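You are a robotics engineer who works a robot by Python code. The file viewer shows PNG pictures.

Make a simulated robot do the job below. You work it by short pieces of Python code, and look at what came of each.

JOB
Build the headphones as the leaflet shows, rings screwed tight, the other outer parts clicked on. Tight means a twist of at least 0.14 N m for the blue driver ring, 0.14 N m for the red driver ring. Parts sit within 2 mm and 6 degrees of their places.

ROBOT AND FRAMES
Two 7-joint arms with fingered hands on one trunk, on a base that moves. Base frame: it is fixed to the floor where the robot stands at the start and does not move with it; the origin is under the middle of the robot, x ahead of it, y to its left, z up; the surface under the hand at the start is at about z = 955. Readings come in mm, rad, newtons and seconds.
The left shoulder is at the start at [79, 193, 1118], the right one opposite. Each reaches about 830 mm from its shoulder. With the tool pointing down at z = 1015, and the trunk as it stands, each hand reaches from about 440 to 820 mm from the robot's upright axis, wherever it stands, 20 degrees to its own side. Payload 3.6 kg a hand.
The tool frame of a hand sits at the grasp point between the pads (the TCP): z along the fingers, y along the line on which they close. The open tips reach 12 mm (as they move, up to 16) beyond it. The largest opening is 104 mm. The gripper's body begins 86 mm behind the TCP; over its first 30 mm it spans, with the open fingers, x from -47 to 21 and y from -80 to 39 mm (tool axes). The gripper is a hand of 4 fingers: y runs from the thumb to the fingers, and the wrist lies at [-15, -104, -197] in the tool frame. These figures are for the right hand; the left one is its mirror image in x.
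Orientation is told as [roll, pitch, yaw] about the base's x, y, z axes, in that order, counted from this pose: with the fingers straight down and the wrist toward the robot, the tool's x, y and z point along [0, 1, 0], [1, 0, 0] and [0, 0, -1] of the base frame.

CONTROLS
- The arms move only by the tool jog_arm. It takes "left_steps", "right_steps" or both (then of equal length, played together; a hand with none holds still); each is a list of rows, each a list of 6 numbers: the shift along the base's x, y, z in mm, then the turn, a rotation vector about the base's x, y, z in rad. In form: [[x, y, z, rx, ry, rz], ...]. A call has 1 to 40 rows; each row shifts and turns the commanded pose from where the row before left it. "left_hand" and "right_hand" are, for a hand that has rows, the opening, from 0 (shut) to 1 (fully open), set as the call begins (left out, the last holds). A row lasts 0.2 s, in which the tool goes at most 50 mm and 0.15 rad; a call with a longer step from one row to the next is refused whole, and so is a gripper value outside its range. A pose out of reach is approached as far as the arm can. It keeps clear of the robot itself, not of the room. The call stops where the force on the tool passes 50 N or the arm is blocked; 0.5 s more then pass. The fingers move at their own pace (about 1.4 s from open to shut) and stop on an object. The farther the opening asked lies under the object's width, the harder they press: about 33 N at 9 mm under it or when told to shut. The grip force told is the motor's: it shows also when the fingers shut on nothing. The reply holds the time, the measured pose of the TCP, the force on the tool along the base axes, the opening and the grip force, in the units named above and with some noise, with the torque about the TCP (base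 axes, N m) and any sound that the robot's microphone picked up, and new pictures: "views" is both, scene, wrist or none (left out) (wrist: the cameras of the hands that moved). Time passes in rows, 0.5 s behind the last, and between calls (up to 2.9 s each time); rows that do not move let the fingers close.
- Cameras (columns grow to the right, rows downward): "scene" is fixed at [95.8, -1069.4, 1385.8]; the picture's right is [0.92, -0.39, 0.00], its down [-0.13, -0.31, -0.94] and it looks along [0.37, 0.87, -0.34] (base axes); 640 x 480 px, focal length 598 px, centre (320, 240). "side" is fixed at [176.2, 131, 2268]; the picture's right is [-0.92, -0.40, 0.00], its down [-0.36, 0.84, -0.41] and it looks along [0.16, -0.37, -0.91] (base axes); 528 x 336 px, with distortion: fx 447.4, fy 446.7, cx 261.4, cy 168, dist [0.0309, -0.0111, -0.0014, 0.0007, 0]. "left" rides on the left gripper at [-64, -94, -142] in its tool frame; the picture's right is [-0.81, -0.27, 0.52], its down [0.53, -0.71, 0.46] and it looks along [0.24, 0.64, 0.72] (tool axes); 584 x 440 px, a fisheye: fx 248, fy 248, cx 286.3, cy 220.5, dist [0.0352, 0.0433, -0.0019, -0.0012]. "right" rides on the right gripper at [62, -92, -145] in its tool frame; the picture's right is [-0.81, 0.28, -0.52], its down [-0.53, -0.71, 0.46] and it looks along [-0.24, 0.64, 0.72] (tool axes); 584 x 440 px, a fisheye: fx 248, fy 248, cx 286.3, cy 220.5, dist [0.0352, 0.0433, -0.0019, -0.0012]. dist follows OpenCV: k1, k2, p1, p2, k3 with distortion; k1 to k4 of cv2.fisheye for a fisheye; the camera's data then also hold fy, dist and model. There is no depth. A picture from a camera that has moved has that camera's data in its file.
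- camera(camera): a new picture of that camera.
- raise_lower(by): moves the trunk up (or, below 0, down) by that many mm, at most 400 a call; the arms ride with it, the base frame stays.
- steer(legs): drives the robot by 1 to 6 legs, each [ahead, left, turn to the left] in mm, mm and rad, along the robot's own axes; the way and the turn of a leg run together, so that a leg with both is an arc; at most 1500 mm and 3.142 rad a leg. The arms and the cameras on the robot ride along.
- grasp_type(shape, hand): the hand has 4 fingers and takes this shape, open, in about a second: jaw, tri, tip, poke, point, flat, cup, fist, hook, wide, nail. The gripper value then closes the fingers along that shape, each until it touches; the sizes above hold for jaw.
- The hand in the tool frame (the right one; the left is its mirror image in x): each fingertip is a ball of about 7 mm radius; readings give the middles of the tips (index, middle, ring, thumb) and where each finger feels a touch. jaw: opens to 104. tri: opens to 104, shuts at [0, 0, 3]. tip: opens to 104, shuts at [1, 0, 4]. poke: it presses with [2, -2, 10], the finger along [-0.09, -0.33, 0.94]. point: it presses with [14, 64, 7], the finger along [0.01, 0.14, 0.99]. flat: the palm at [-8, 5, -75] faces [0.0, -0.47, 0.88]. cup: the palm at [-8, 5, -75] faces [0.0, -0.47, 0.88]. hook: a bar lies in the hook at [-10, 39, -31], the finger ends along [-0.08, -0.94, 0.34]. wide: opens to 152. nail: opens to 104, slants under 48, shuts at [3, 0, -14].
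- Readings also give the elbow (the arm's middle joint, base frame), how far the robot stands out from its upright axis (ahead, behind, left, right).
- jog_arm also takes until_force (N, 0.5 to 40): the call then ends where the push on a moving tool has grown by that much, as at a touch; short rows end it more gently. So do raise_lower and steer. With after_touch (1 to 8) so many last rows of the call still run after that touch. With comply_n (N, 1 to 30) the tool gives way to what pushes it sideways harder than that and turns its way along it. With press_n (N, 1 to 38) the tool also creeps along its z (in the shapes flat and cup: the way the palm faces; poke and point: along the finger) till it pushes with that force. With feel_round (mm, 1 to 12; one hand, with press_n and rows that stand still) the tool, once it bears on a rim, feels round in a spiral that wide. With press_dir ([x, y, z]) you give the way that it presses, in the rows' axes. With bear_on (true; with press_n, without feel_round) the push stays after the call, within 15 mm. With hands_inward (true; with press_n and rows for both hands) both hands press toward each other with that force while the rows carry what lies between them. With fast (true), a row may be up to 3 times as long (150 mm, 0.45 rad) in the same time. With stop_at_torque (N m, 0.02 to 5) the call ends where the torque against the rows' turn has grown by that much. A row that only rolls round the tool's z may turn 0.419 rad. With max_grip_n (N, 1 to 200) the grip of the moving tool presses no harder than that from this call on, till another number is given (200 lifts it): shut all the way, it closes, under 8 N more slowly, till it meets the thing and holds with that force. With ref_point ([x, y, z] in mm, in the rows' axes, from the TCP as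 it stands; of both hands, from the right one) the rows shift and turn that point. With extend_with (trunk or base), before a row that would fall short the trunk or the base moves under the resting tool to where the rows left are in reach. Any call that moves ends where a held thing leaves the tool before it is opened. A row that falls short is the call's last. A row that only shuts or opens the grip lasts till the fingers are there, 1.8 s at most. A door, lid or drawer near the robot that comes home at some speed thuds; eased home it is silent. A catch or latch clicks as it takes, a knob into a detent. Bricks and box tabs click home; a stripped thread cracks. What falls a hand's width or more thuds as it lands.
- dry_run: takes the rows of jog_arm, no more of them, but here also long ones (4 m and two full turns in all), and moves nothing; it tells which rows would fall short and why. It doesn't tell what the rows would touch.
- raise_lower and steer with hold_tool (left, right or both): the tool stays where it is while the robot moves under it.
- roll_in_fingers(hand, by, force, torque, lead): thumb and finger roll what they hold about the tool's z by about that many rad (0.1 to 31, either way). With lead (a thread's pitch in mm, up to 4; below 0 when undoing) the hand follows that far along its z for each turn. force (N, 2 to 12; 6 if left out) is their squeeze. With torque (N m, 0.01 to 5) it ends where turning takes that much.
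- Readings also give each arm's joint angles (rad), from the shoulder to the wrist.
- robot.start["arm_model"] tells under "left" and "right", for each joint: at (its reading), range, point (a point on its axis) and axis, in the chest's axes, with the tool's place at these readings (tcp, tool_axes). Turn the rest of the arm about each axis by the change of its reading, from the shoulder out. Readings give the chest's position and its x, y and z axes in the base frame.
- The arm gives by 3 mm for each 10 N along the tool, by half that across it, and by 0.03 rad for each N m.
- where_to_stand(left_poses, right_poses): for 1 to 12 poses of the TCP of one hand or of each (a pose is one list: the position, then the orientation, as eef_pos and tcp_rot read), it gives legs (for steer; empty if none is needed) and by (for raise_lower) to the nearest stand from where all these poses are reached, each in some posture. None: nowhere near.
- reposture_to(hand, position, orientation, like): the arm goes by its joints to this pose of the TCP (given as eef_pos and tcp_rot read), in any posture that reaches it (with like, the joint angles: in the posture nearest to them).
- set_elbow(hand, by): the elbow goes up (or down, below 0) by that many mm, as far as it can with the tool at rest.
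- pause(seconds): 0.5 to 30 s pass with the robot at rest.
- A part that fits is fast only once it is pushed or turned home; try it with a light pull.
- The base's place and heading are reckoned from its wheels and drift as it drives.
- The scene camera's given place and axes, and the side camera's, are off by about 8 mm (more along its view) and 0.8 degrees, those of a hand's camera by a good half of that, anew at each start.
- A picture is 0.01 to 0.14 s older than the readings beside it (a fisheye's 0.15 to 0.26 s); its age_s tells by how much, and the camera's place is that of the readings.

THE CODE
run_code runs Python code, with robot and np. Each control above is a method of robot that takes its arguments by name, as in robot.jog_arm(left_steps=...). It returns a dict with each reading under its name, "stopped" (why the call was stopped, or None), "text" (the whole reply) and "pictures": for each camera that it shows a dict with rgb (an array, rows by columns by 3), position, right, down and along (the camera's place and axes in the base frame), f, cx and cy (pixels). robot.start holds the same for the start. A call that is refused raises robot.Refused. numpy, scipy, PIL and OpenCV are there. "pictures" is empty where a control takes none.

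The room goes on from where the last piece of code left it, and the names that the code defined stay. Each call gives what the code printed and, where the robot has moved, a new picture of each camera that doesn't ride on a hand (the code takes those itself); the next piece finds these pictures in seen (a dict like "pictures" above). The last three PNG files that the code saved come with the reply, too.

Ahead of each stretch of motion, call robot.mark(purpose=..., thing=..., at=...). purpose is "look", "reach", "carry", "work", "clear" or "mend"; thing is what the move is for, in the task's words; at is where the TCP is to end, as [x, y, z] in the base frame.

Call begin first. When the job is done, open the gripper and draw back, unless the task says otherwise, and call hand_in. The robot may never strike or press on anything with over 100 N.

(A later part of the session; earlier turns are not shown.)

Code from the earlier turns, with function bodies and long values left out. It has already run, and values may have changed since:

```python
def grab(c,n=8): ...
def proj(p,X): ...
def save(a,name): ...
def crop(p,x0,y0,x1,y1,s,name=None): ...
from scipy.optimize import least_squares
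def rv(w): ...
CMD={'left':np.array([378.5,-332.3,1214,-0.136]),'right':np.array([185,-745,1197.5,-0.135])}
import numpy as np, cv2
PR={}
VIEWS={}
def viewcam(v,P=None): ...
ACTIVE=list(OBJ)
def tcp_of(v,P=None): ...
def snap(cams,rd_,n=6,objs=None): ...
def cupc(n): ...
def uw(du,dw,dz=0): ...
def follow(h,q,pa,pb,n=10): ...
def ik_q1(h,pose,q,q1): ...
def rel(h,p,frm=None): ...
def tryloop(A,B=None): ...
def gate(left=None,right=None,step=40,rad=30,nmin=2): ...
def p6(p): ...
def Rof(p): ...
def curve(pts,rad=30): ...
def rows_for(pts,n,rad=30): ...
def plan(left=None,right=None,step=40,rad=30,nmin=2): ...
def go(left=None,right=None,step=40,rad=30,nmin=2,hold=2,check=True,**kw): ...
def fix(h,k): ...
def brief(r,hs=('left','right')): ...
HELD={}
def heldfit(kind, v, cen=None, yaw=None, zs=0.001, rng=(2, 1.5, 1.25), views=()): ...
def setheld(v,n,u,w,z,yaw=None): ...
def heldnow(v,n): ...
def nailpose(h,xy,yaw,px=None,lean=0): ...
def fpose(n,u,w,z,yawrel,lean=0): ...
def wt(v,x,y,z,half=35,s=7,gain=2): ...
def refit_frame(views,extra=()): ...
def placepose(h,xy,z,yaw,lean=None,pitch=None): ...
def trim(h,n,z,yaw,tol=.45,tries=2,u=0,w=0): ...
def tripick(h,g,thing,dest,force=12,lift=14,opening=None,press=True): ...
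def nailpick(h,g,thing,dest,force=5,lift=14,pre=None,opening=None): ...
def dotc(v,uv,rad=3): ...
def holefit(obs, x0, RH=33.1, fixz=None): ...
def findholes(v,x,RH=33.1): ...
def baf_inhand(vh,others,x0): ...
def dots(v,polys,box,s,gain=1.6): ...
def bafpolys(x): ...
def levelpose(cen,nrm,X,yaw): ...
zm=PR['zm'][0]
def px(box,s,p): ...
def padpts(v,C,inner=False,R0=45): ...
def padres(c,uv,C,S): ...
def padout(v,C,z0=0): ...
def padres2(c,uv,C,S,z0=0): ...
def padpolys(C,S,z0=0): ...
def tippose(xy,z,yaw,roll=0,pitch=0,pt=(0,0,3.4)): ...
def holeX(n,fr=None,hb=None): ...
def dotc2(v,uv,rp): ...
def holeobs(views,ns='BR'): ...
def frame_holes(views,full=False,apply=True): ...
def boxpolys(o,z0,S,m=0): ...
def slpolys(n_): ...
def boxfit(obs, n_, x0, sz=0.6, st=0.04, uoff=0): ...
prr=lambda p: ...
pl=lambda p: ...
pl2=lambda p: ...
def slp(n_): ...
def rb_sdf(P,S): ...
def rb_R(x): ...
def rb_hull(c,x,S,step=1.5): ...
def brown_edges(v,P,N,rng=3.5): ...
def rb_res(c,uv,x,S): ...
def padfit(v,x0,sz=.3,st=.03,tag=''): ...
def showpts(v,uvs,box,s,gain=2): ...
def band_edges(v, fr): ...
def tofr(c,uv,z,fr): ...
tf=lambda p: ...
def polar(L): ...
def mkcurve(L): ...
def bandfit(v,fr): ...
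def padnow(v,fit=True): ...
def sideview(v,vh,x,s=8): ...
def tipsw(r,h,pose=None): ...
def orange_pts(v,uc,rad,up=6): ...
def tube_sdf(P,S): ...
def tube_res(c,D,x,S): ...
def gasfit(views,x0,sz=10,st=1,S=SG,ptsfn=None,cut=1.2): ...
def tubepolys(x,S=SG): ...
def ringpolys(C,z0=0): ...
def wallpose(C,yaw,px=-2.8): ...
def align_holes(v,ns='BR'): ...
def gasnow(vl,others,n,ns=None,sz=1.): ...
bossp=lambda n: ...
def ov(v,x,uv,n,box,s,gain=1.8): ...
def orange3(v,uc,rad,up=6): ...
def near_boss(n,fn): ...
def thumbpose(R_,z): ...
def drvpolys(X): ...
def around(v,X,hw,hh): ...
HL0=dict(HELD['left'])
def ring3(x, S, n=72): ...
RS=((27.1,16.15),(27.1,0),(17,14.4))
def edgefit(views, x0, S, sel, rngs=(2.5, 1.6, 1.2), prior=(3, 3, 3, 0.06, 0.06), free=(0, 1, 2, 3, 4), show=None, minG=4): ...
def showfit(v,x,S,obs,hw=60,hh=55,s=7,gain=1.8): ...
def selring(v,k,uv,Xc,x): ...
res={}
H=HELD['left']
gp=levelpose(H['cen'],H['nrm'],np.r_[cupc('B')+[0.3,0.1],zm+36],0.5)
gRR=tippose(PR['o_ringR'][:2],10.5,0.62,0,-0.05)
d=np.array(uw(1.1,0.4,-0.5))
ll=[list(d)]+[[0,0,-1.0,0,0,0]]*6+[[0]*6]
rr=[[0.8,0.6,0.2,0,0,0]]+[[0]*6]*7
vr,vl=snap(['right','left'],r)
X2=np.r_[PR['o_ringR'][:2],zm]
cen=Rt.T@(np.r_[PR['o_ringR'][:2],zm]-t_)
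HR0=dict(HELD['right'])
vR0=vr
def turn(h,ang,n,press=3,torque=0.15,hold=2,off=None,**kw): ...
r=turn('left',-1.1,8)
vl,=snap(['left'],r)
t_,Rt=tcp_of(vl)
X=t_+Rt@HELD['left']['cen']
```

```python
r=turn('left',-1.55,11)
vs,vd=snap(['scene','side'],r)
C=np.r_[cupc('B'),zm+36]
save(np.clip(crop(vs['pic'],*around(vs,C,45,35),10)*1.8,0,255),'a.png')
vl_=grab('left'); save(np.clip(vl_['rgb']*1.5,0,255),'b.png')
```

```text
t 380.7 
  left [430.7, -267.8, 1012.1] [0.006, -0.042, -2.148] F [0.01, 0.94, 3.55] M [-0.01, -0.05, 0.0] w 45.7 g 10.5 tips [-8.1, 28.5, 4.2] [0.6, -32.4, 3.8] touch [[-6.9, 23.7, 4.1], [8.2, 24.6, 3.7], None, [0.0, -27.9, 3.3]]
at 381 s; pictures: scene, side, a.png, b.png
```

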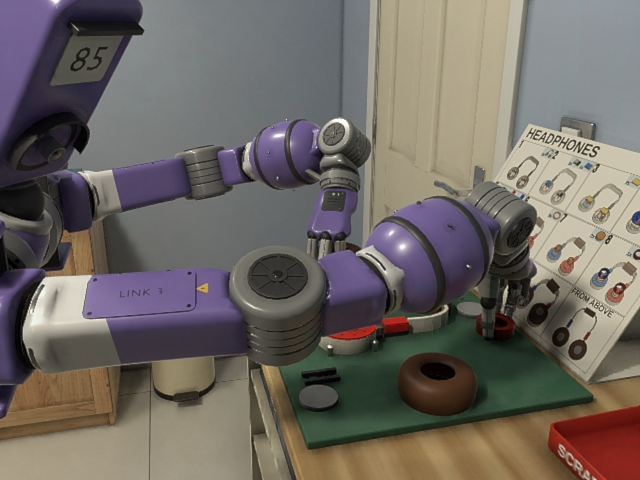

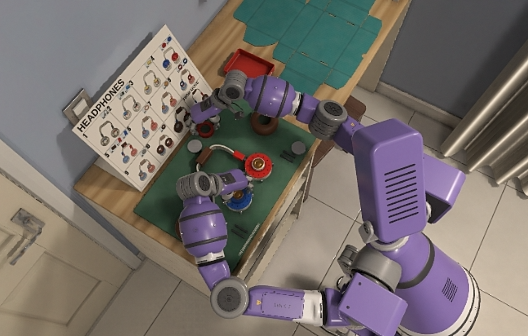

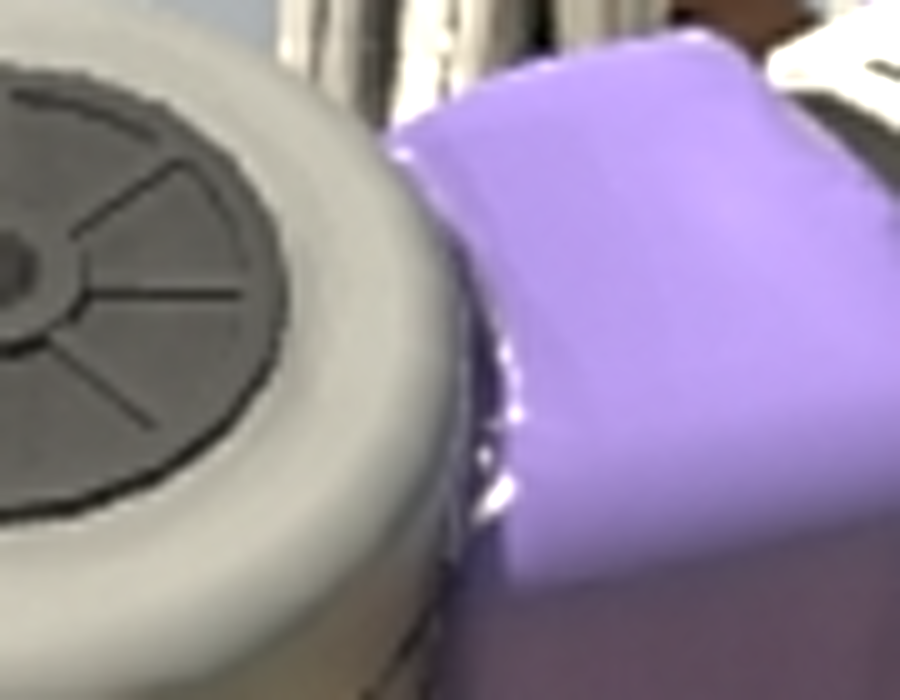

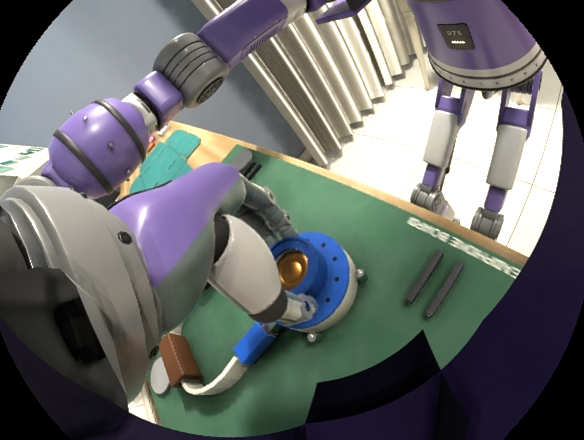

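```python
vl,=snap(['left'],r)
def ringz(v,n,z0=32.,tilt=False,sel=selring):
    fr=frame_holes([v],apply=False)
    # local cup centre from this cup's holes alone
    obs=[o for o in holeobs([v]) if o[1]==n]; cam=viewcam(v); Xh=holeX(n)
    s=least_squares(lambda d:np.concatenate([proj(cam,Xh[k]+[d[0],d[1],0])-q for _,_,k,q in obs]),[0,0]); C=cupc(n)+s.x
    x,ob=edgefit([v],np.r_[C,zm+z0,0,0],RS,sel,free=(2,3,4) if tilt else (2,))
    print(v['id'],'holes',len(obs),'cup shift',s.x.round(2),'ring bottom z',round(x[2]-zm,2),'tilt',x[3:].round(3)); return x,ob
ims=[]
for k in ('l130','l131',vl['id']):
    x,ob=ringz(VIEWS[k],'B'); ims.append(showfit(VIEWS[k],x,RS,ob,s=5,hw=55))
save(np.hstack(ims),'a.png')
```

```text
l133 tcp [ 427.68 -268.54 1012.29] [ 0.004 -0.038 -2.148] n 220 med 0.13 corr [-1.2 -1.2 -0.6] sd [0.18 0.1  0.22]
frame [ 422.652 -327.712   -0.134]  {'l130B': 3, 'l130R': 10} med px 0.21
fit [ 430.871 -267.608  999.649    0.       0.   ] sd [0.083] n 55 med 0.2
l130 holes 3 cup shift [0.36 0.56] ring bottom z 32.33 tilt [0. 0.]
frame [ 423.205 -326.477   -0.139]  {'l131B': 4, 'l131R': 7} med px 0.18
fit [ 431.515 -266.608  999.44     0.       0.   ] sd [0.093] n 48 med 0.2
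l131 holes 4 cup shift [1.01 1.56] ring bottom z 32.12 tilt [0. 0.]
frame [ 421.882 -328.565   -0.133]  {'l133B': 3} med px 0.03
fit [ 429.872 -268.988  999.376    0.       0.   ] sd [0.134] n 44 med 0.38
l133 holes 3 cup shift [-0.64 -0.82] ring bottom z 32.06 tilt [0. 0.]
at 381 s; pictures: a.png
```

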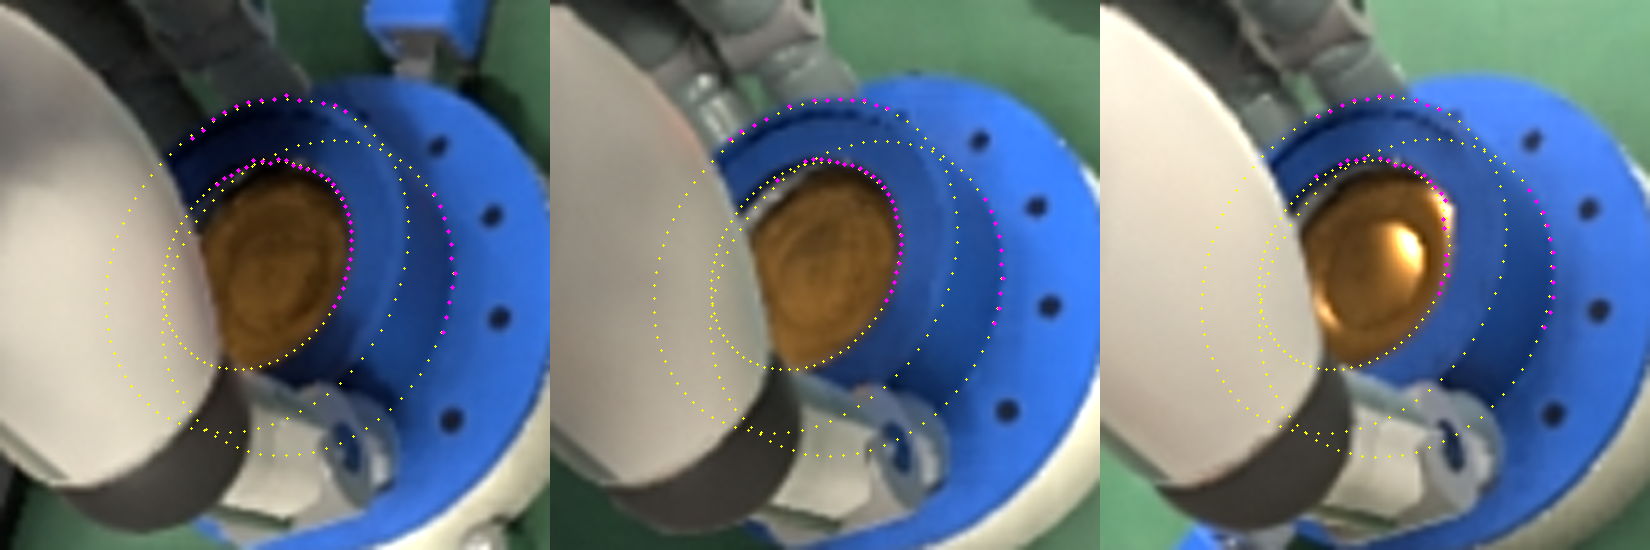

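```python
fix('left',vl)
HELD['left']['cen']=np.array([1.2,-1.0,14.0])
def back(h,n,yaw,z,opening=0.62,corr=(0,0),nrow=None):
    c=CMD[h].copy(); g=p6([0,0,0,yaw,0,c[5]]); cen=HELD[h]['cen']
    C0=c[:3]+Rof(c)@cen; C1=np.r_[cupc(n)+corr,zm+z]; N=nrow or int(np.ceil(abs(yaw-c[3])/.146))
    d=(C1-C0)/N
    rows=[[0,0,.4,0,0,0]]*2+[[float(d[0]),float(d[1]),float(d[2]),0,0,float((yaw-c[3])/N)]]*N+[[0]*6]*2
    k={h+'_steps':rows,'ref_point':[float(x) for x in Rof(c)@cen]}
    tx=robot.dry_run(**k)['text'].split('\n')[0]
    if 'every row' not in tx: print('DRY',tx); raise RuntimeError
    r=robot.jog_arm(**k,**{h+'_hand':opening}); brief(r,[h]); CMD[h][3]=yaw; return r
robot.mark(purpose="work",thing="blue driver ring",at=[432.0,-269.0,1013.0])
r=back('left','B',0.5,31.8,corr=(-1.5,0))
vl,=snap(['left'],r); fix('left',vl); heldnow(vl,'B')
x,ob=ringz(vl,'B'); a=showfit(vl,x,RS,ob,s=7)
x,ob=ringz(vl,'B',tilt=True); b=showfit(vl,x,RS,ob,s=7); save(np.hstack([a,b]),'a.png')
```

```text
t 386.3 
  left [432.3, -267.8, 1011.5] [-0.003, -0.038, 0.503] F [-0.28, -0.25, -0.21] M [-0.02, 0.0, 0.03] w 64.3 g 0.0 tips [-9.1, 38.8, 4.1] [0.8, -41.3, 2.7] touch None
l134 tcp [ 431.16 -268.99 1012.38] [-0.001 -0.035  0.504] n 164 med 0.13 corr [-1.2  0.1  0. ] sd [0.14 0.24 0.17]
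part at u,w [-0.37 -0.08] z 31.03 yaw None
frame [ 422.587 -327.647   -0.135]  {'l134B': 3, 'l134R': 10} med px 0.22
fit [ 430.838 -267.563  999.038    0.       0.   ] sd [0.103] n 52 med 0.33
l134 holes 3 cup shift [0.33 0.6 ] ring bottom z 31.72 tilt [0. 0.]
frame [ 422.587 -327.647   -0.135]  {'l134B': 3, 'l134R': 10} med px 0.22
fit [ 430.838 -267.563  999.651    0.024    0.013] sd [0.128 0.004 0.006] n 56 med 0.19
l134 holes 3 cup shift [0.33 0.6 ] ring bottom z 32.33 tilt [0.024 0.013]
at 386 s; pictures: scene, side, a.png
```

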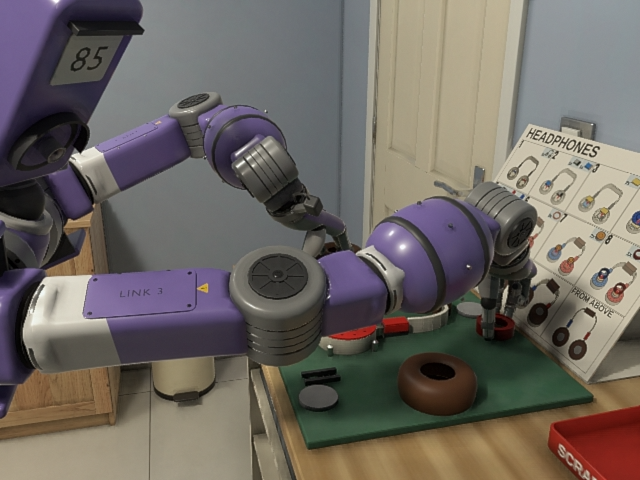

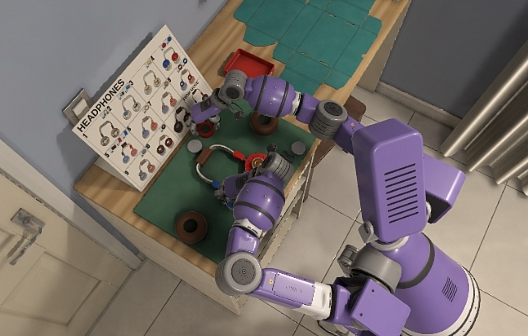

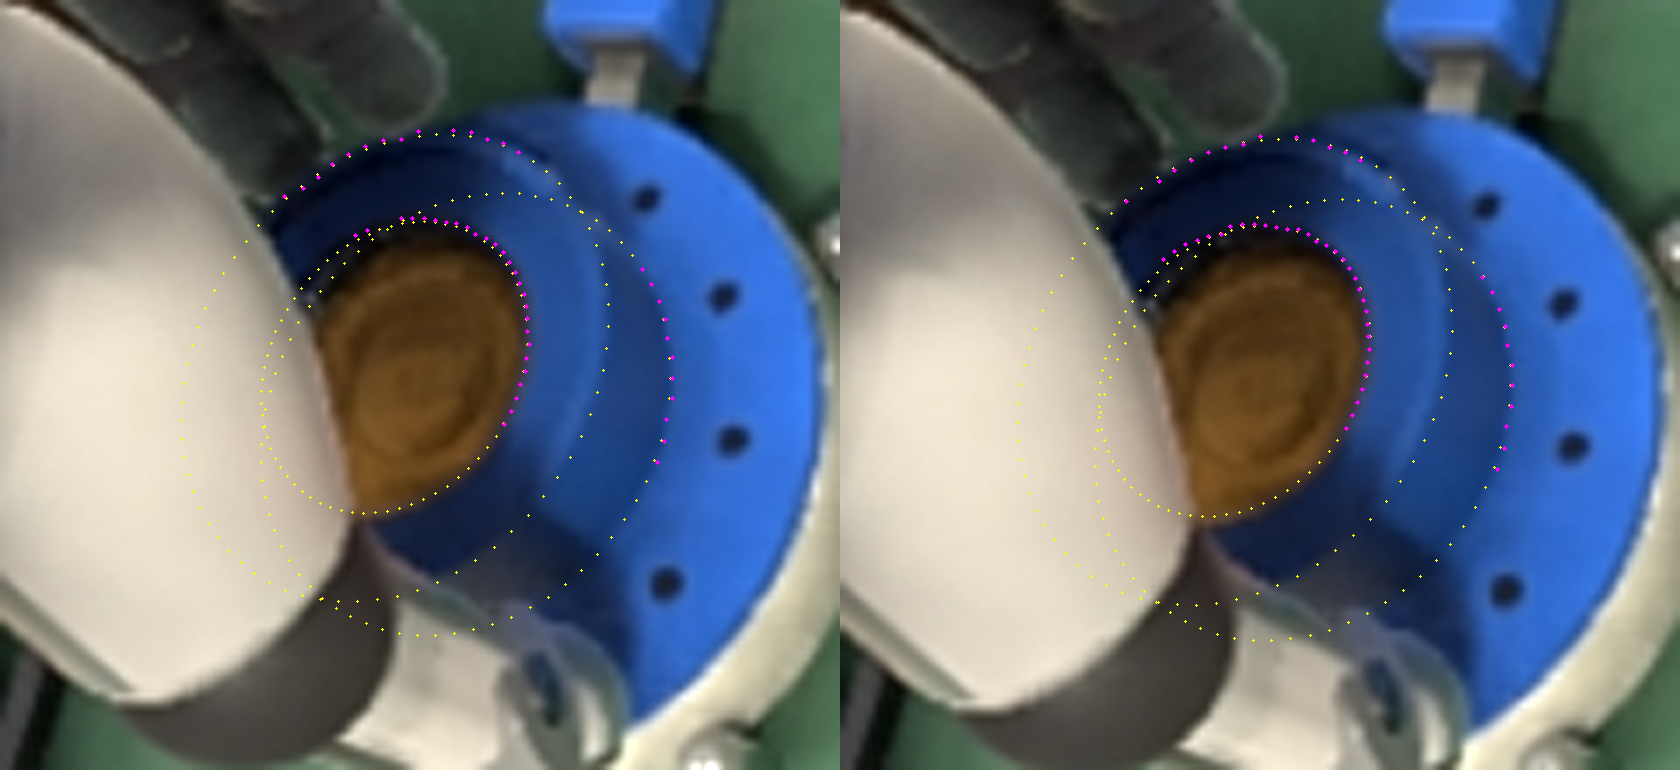

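```python
def stroke(h,ang,press=3,torque=0.15,grip=12,pre=3,corr=(0,0),rate=.146):
    ref=Rof(CMD[h])@HELD[h]['cen']; N=int(np.ceil(abs(ang)/rate))
    rows=[[0]*6]*pre+[[corr[0]/N,corr[1]/N,0,0,0,float(ang/N)]]*N+[[0]*6]*2
    k={h+'_steps':rows,'ref_point':[float(x) for x in ref]}
    tx=robot.dry_run(**k)['text'].split('\n')[0]
    if 'every row' not in tx: print('DRY',tx); raise RuntimeError
    r=robot.jog_arm(**k,press_n=press,stop_at_torque=torque,max_grip_n=grip,**{h+'_hand':0}); brief(r,[h]); CMD[h][3]=r[h+'_tcp_rot'][2]; return r
robot.mark(purpose="work",thing="blue driver ring",at=[430.0,-268.0,1011.0])
r=stroke('left',-2.55,corr=(0.6,0))
vl,=snap(['left'],r); fix('left',vl); heldnow(vl,'B')
x,ob=ringz(vl,'B',z0=31); a=showfit(vl,x,RS,ob,s=7); save(a,'a.png')
```

```text
t 392.7 
  left [430.3, -268.0, 1010.2] [0.005, -0.039, -2.057] F [2.4, 0.25, 2.6] M [0.06, 0.0, 0.02] w 46.2 g 12.3 tips [-8.6, 28.8, 4.3] [0.0, -33.2, 3.0] touch [[-6.4, 25.0, 3.2], [6.9, 24.3, 4.0], None, [-0.3, -27.9, 3.5]]
l135 tcp [ 428.21 -268.3  1009.48] [ 0.005 -0.035 -2.053] n 238 med 0.16 corr [-1.  -1.4 -0.3] sd [0.21 0.17 0.26]
part at u,w [-0.89 -0.38] z 28.14 yaw None
frame [ 421.745 -327.58    -0.131]  {'l135B': 3} med px 0.04
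fit [ 429.564 -268.035  997.316    0.       0.   ] sd [0.1] n 44 med 0.24
l135 holes 3 cup shift [-0.94  0.13] ring bottom z 30.0 tilt [0. 0.]
at 393 s; pictures: scene, side, a.png
```

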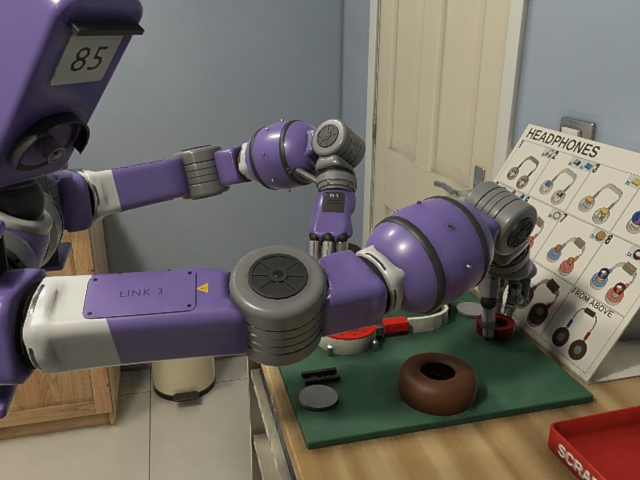

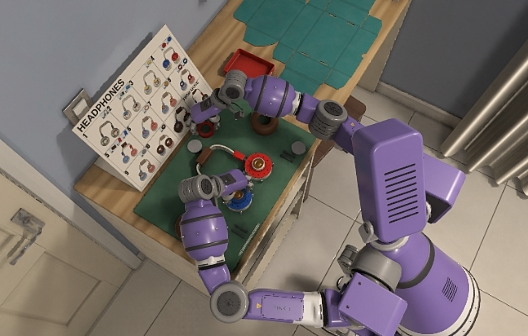

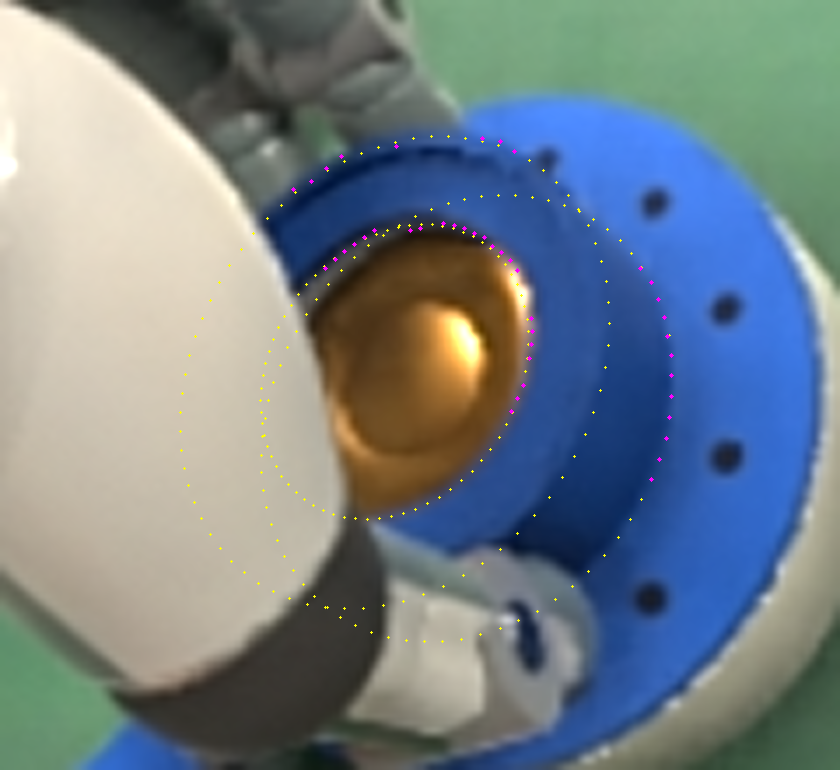

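```python
def backrows(h,n,yaw,z,corr=(0,0),N=None):
    c=CMD[h].copy(); cen=HELD[h]['cen']; C0=c[:3]+Rof(c)@cen; C1=np.r_[cupc(n)+corr,zm+z]; N=N or int(np.ceil(abs(yaw-c[3])/.146))
    rows=[[0,0,.4,0,0,0]]*2; p0=c[:3].copy()
    for i in range(1,N+1):
        g=c.copy(); g[3]=c[3]+(yaw-c[3])*i/N; p=C0+(C1-C0)*i/N-Rof(g)@cen; d=p-p0; p0=p
        rows.append([float(d[0]),float(d[1]),float(d[2]),0,0,float((yaw-c[3])/N)])
    return rows
ll=backrows('left','B',0.5,30.6,corr=(-0.8,0))
c=p6(CMD['right']); gw=np.r_[548,-470,zm+72,1.45,0,-.05]
rr=rows_for([c,c+[0,0,30,0,0,0],p6(gw)],len(ll),22)
ll+= [[0]*6]*2; rr=list(rr)+[[0]*6]*2
tx=robot.dry_run(left_steps=ll,right_steps=rr)['text'].split('\n')[0]; print(tx); assert 'every row' in tx
robot.mark(purpose="work",thing="blue driver ring",at=[432.0,-269.0,1012.0])
r=robot.jog_arm(left_steps=ll,right_steps=rr,left_hand=0.62); brief(r); CMD['right']=p6(gw); CMD['left'][3]=0.5
vl,vr=snap(['left','right'],r); fix('left',vl); fix('right',vr); heldnow(vl,'B')
x,ob=ringz(vl,'B',z0=30); a=showfit(vl,x,RS,ob,s=7); save(a,'a.png')
save(dots(vr,ring3(x,RS),around(vr,x[:3],45,35),10,1.6),'b.png')
t_,Rt=tcp_of(vr); X=t_+Rt@HELD['right']['cen']
save(dots(vr,ringpolys(X[:2],X[2]-zm),around(vr,X,60,55),7),'c.png')
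```

```text
every row is in reach
t 397.3 
  left [432.1, -268.1, 1011.4] [-0.007, -0.035, 0.505] F [0.11, 0.39, -0.33] M [-0.01, 0.03, 0.0] w 63.9 g 0.0 tips [-9.2, 39.1, 4.6] [1.2, -40.8, 3.3] touch None
  right [547.6, -467.5, 1038.6] [0.003, -0.041, 1.384] F [-1.09, 0.22, -0.1] M [-0.03, -0.05, -0.01] w 45.1 g 9.3 tips [9.3, 28.9, 4.1] [-0.1, -33.1, 2.6] touch [[6.7, 24.0, 4.1], [-6.9, 22.9, 3.9], None, [-0.4, -27.7, 3.2]]
l136 tcp [ 430.5  -266.68 1010.08] [-0.002 -0.033  0.509] n 168 med 0.1 corr [-0.4  1.3  0.2] sd [0.15 0.33 0.2 ]
r136 tcp [ 547.58 -469.36 1038.52] [ 0.001 -0.04   1.383] n 93 med 0.13 corr [ 0.9 -0.7  0.5] sd [0.42 0.67 0.29]
part at u,w [-1.33  2.09] z 28.73 yaw None
frame [ 421.789 -325.919   -0.131]  {'l136B': 3} med px 0.07
fit [ 429.675 -266.344  997.771    0.       0.   ] sd [0.092] n 55 med 0.26
l136 holes 3 cup shift [-0.83  1.82] ring bottom z 30.45 tilt [0. 0.]
at 397 s; pictures: scene, side, a.png, b.png, c.png
```

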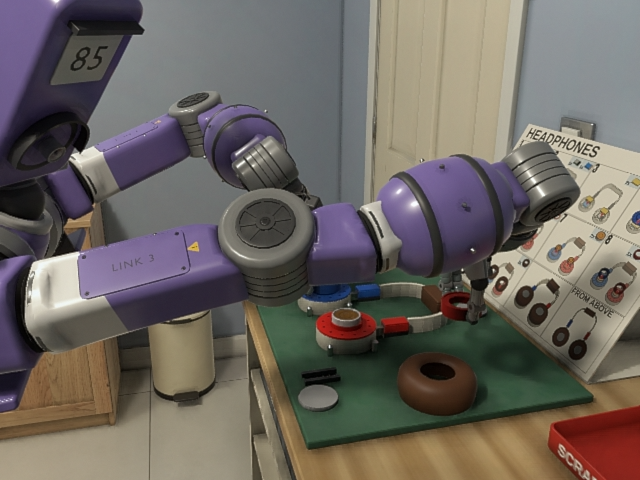

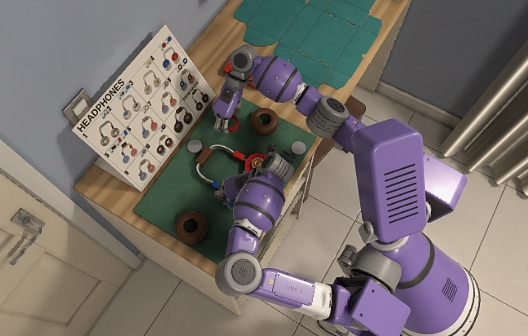

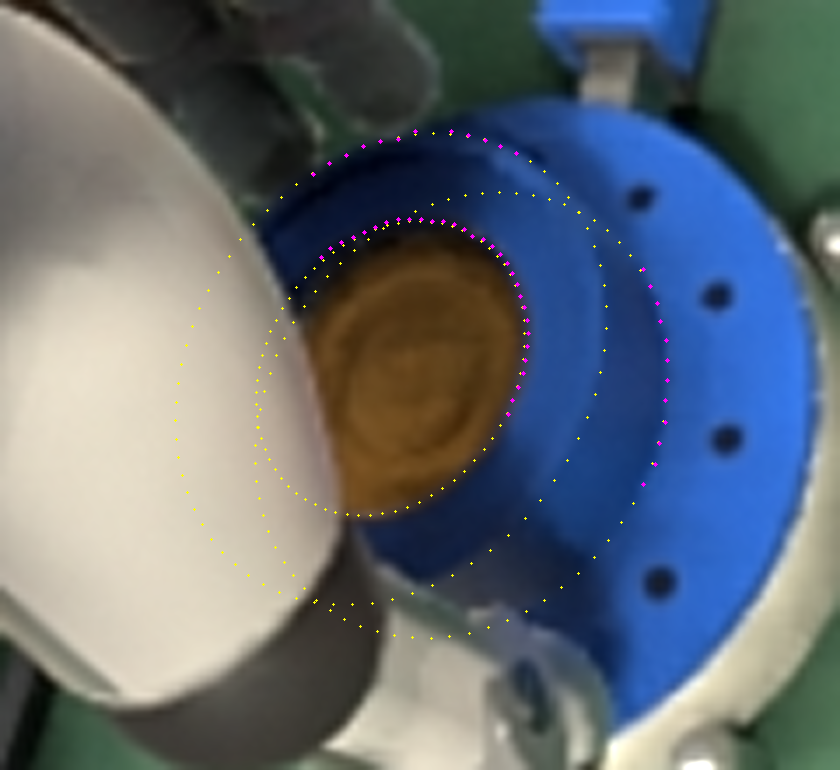

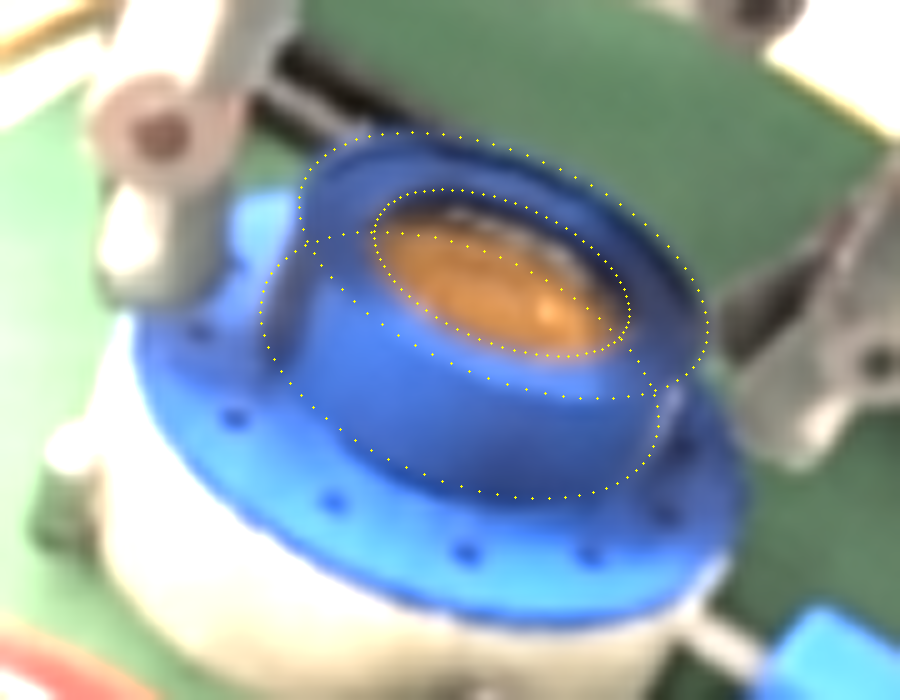

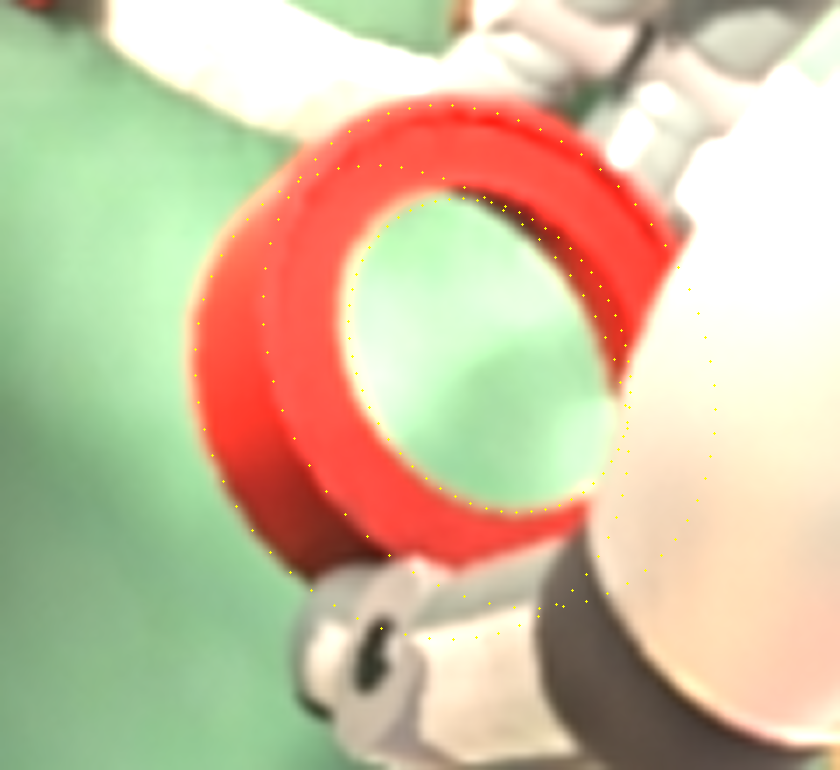

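```python
print(r['text'])
print(np.array(rr).sum(0))
ims=[]
for v in (vR0,vr):
    t_,Rt=tcp_of(v); X=t_+Rt@HR0['cen']; nw=Rt@HR0['nrm']
    x,obs=edgefit([v],np.r_[X,-nw[1],nw[0]],RS,selring)
    print(v['id'],'cen',(Rt.T@(x[:3]-t_)).round(2),'nrm',(Rt.T@rv(np.array([x[3],x[4],0]))[:,2]).round(3))
    ims.append(showfit(v,x,RS,obs,s=7,gain=1.1))
save(np.hstack(ims),'a.png'); print(HR0)
```

```text
clock: 397.3
left_eef_pos: [432.1, -268.1, 1011.4]
left_tcp_rot: [-0.007, -0.035, 0.505]
left_wrist_force: [-0.9, 0.1, 0.4]
left_mean force: [0.11, 0.39, -0.33]
left_moment: [-0.01, 0.03, 0.0]
left_width: 63.9
left_gripper_force: 0.0
left_shape: tri
left_fingertips: [[-9.2, 39.1, 4.6], [8.8, 38.9, 4.3], [24.6, -7.2, -56.4], [1.2, -40.8, 3.3]]
left_joint angles: [2.498, 0.408, -1.719, 1.899, 1.302, -1.803, 2.053]
left_elbow: [304.3, -21.0, 1227.9]
right_eef_pos: [547.6, -467.5, 1038.6]
right_tcp_rot: [0.003, -0.041, 1.384]
right_wrist_force: [0.0, 0.8, 0.3]
right_mean force: [-1.09, 0.22, -0.1]
right_moment: [-0.03, -0.05, -0.01]
right_width: 45.1
right_gripper_force: 9.3
right_shape: tri
right_fingertips: [[9.3, 28.9, 4.1], [-8.6, 29.3, 3.5], [-24.9, -3.8, -66.1], [-0.1, -33.1, 2.6]]
right_touch: [[6.7, 24.0, 4.1], [-6.9, 22.9, 3.9], -, [-0.4, -27.7, 3.2]]
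right_joint angles: [2.25, 0.15, -0.965, 0.209, 1.672, -1.716, -1.354]
right_elbow: [267.4, -525.5, 1175.4]
left joints allow a turn about the tool's z of: [4.363, -1.745]
right joints allow a turn about the tool's z of: [0.0, 0.0]
trunk travel left (down, up): [-351.0, 185.0]
robot x, y, heading: [-87.4, -262.6, -0.142]
stands out: [714.0, 273.0, 350.0, 319.0]
chest position: [-29.2, -267.2, 1129.0]
chest axes: [[0.8445, -0.1163, -0.5228], [0.1361, 0.9907, -0.0005], [0.518, -0.0708, 0.8524]]
[-82.971 -27.609  59.107   0.     -0.      0.832]
fit [ 630.251 -442.206  966.232    0.005    0.006] sd [0.538 0.275 0.78  0.014 0.006] n 60 med 0.09
r130 cen [ 0.54 -1.07 13.95] nrm [-0.005  0.045 -0.999]
fit [ 546.78  -468.591 1025.389    0.044   -0.055] sd [0.239 0.585 0.788 0.014 0.01 ] n 61 med 0.12
r136 cen [ 0.92  0.07 13.15] nrm [ 0.046 -0.013 -0.999]
{'cen': array([ 0.711, -1.773, 12.83 ]), 'yaw': None, 'name': 'held_r130', 'X': array([ 629.545, -442.5  ,  967.319]), 'nrm': array([ 0.002,  0.043, -0.999])}
at 397 s; pictures: a.png
```

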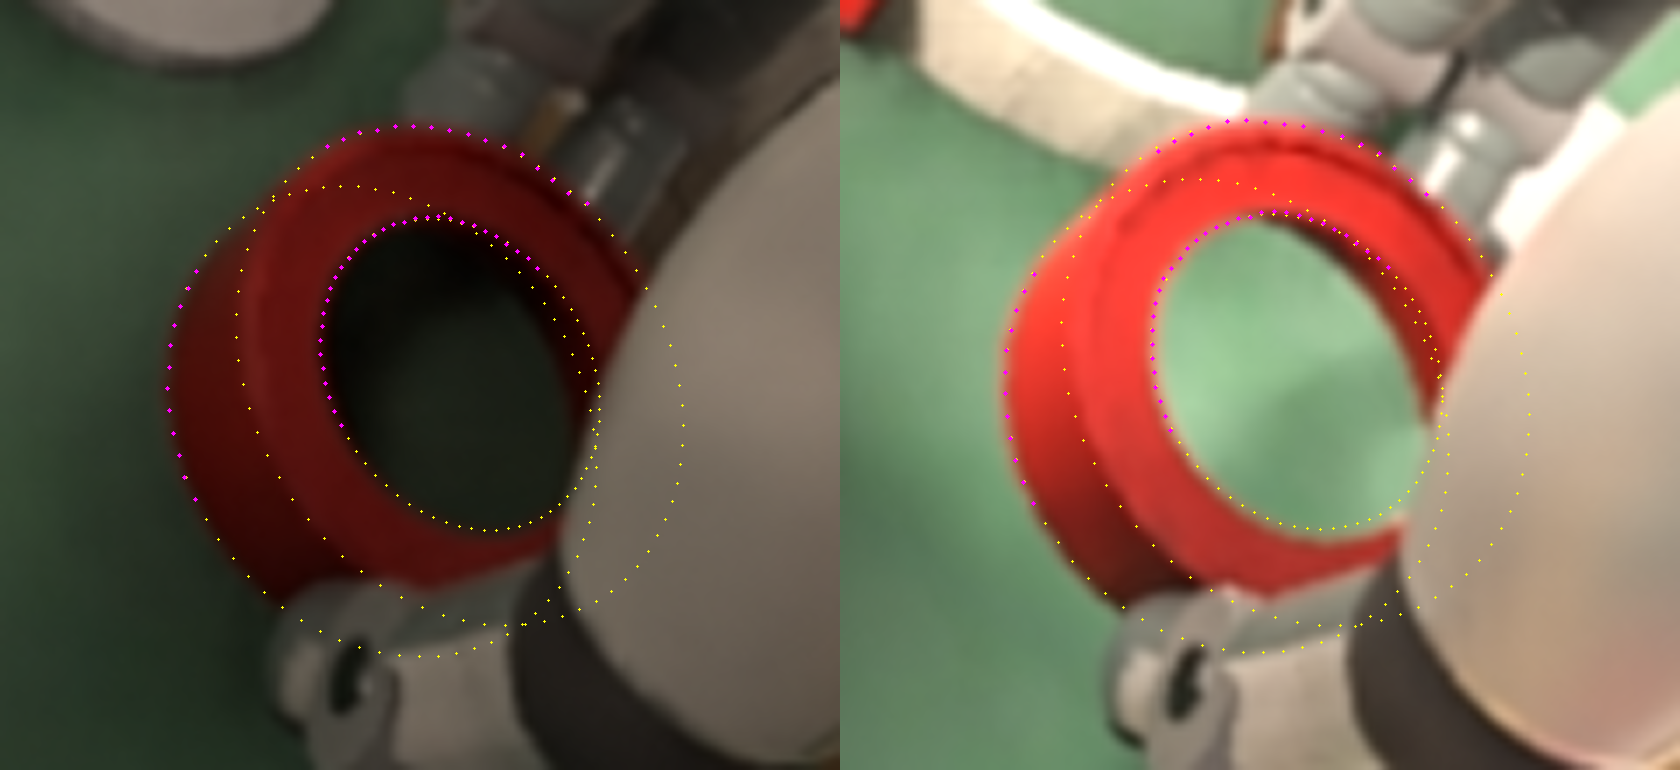

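```python
CMD['right'][3]=1.45
robot.mark(purpose="work",thing="blue driver ring",at=[430.0,-268.0,1009.0])
r=stroke('left',-2.5,corr=(1.0,0),torque=0.10,grip=11,rate=.125); brief(r,['right'])
vl,vr=snap(['left','right'],r); fix('left',vl); heldnow(vl,'B')
x,ob=ringz(vl,'B',z0=29); a=showfit(vl,x,RS,ob,s=7); save(a,'a.png')
save(dots(vr,ring3(x,RS),around(vr,x[:3],45,35),10,1.2),'b.png')
t_,Rt=tcp_of(vr); X=t_+Rt@HELD['right']['cen']
save(dots(vr,ringpolys(X[:2],X[2]-zm),around(vr,X,60,55),7,gain=1.1),'c.png')
```

```text
t 403.6 
  left [431.3, -267.4, 1009.7] [0.004, -0.04, -1.995] F [-2.17, 0.96, 3.94] M [-0.05, 0.0, 0.02] w 45.1 g 11.1 tips [-8.2, 29.4, 3.8] [0.2, -31.9, 2.4] touch [[-8.1, 26.1, 3.9], [8.0, 25.1, 4.1], None, [0.2, -27.4, 2.5]]
t 403.6 
  right [547.2, -467.8, 1039.1] [0.001, -0.041, 1.384] F [0.28, 0.09, 0.12] M [0.03, 0.01, 0.03] w 44.7 g 10.1 tips [9.3, 28.9, 4.1] [-0.1, -33.1, 2.6] touch [[6.8, 24.7, 4.2], [-7.0, 24.1, 3.0], None, [0.0, -27.8, 2.9]]
l137 tcp [ 429.63 -268.55 1007.91] [-0.004 -0.044 -1.991] n 260 med 0.12 corr [ 0.1 -0.5 -1. ] sd [0.16 0.1  0.2 ]
r137 tcp [ 547.02 -468.72 1039.21] [ 0.002 -0.036  1.385] n 75 med 0.13 corr [ 0.6 -1.4  0.5] sd [0.44 0.75 0.34]
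part at u,w [ 0.39 -0.46] z 26.56 yaw None
frame [ 422.244 -327.63    -0.139]  {'l137B': 3} med px 0.13
fit [ 430.666 -267.982  996.617    0.       0.   ] sd [0.093] n 41 med 0.22
l137 holes 3 cup shift [0.16 0.19] ring bottom z 29.3 tilt [0. 0.]
at 404 s; pictures: scene, side, a.png, b.png, c.png
```

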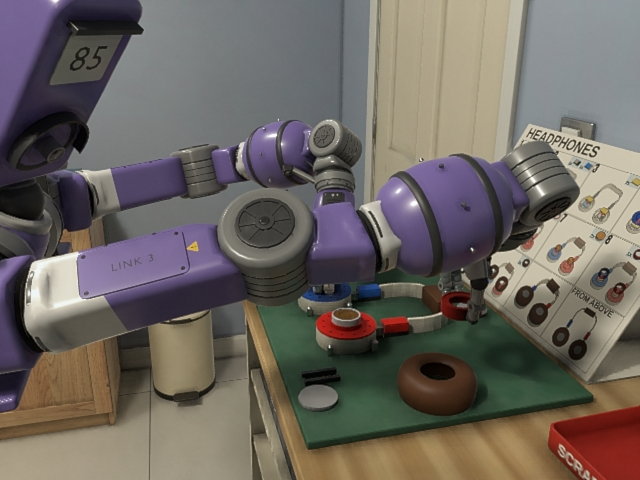

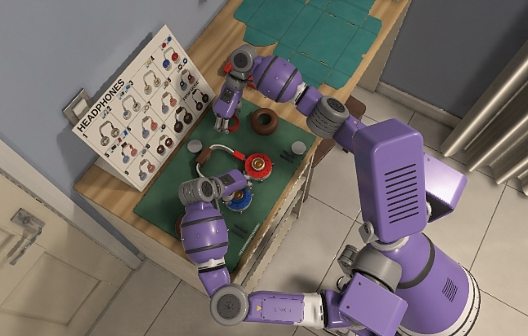

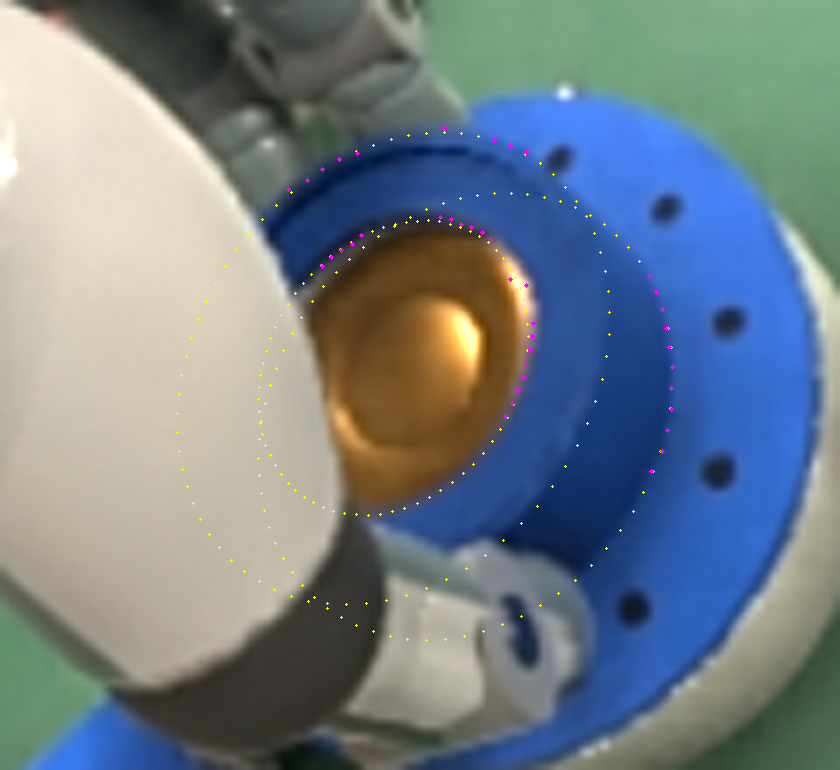

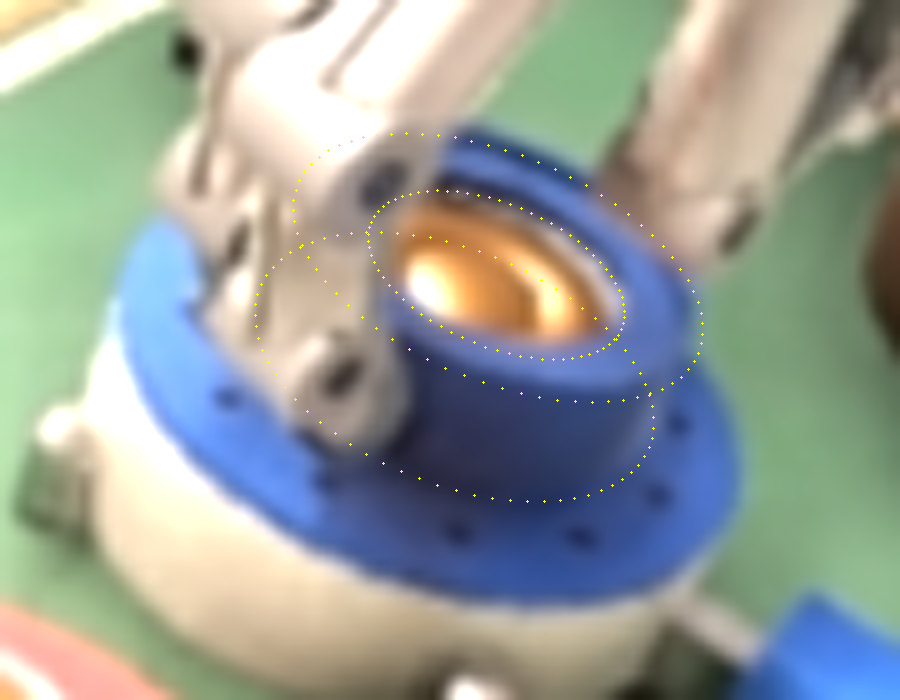

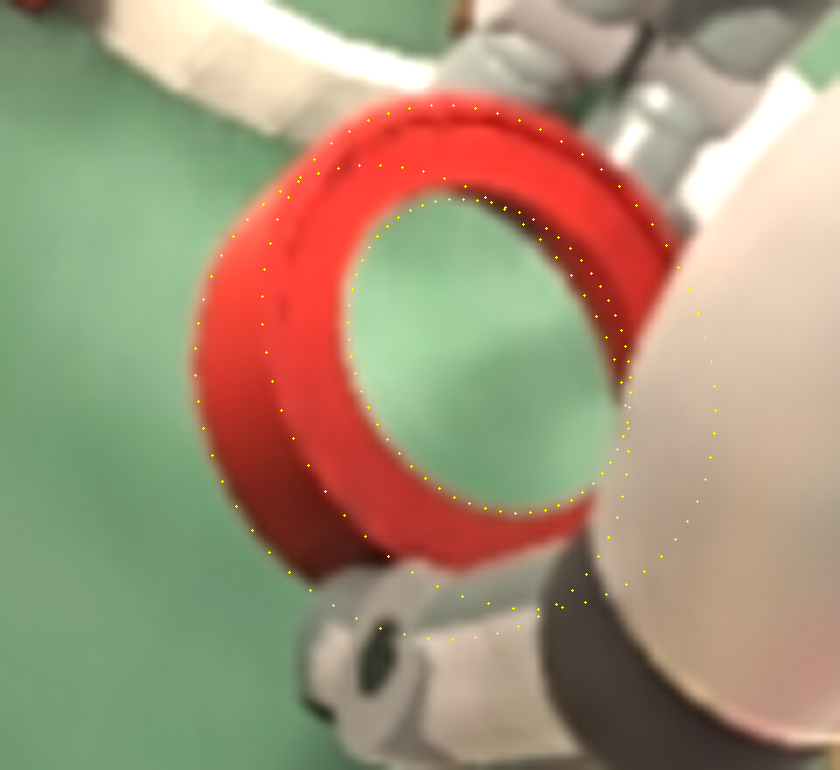

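```python
def back2(h,yaw,target,opening=0.62):
    # target: the TCP reading wanted at the end
    r0=LASTR[0]; p0=np.array(r0[h+'_eef_pos']); y0=r0[h+'_tcp_rot'][2]; N=int(np.ceil(abs(yaw-y0)/.146)); d=(np.array(target)-p0)/N
    rows=[[0,0,.5,0,0,0]]*2+[[float(d[0]),float(d[1]),float(d[2]),0,0,float((yaw-y0)/N)]]*N+[[0]*6]*2
    tx=robot.dry_run(**{h+'_steps':rows})['text'].split('\n')[0]
    if 'every row' not in tx: print('DRY',tx); raise RuntimeError
    r=robot.jog_arm(**{h+'_steps':rows,h+'_hand':opening}); brief(r,[h]); CMD[h][3]=yaw; return r
LASTR=[r]
robot.mark(purpose="work",thing="blue driver ring",at=[432.0,-268.0,1011.5])
r=back2('left',0.5,[431.6,-267.8,1011.6])
vl,=snap(['left'],r); fix('left',vl); heldnow(vl,'B')
x,ob=ringz(vl,'B',z0=29); a=showfit(vl,x,RS,ob,s=7); save(a,'a.png')
```

```text
t 409.1 
  left [432.4, -267.5, 1011.6] [-0.004, -0.035, 0.497] F [-0.06, -0.01, -0.07] M [0.0, 0.01, 0.01] w 64.7 g 0.2 tips [-9.5, 38.4, 4.0] [0.1, -39.4, 2.7] touch None
l138 tcp [ 431.03 -267.2  1012.09] [-0.    -0.033  0.496] n 174 med 0.11 corr [-0.5  0.7 -0.5] sd [0.14 0.24 0.17]
part at u,w [-0.75  1.68] z 30.75 yaw None
frame [ 423.22  -327.73    -0.141]  {'l138B': 3, 'l138R': 9} med px 0.28
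fit [ 431.648 -267.46   997.586    0.       0.   ] sd [0.101] n 54 med 0.34
l138 holes 3 cup shift [1.14 0.71] ring bottom z 30.27 tilt [0. 0.]
at 409 s; pictures: scene, side, a.png
```

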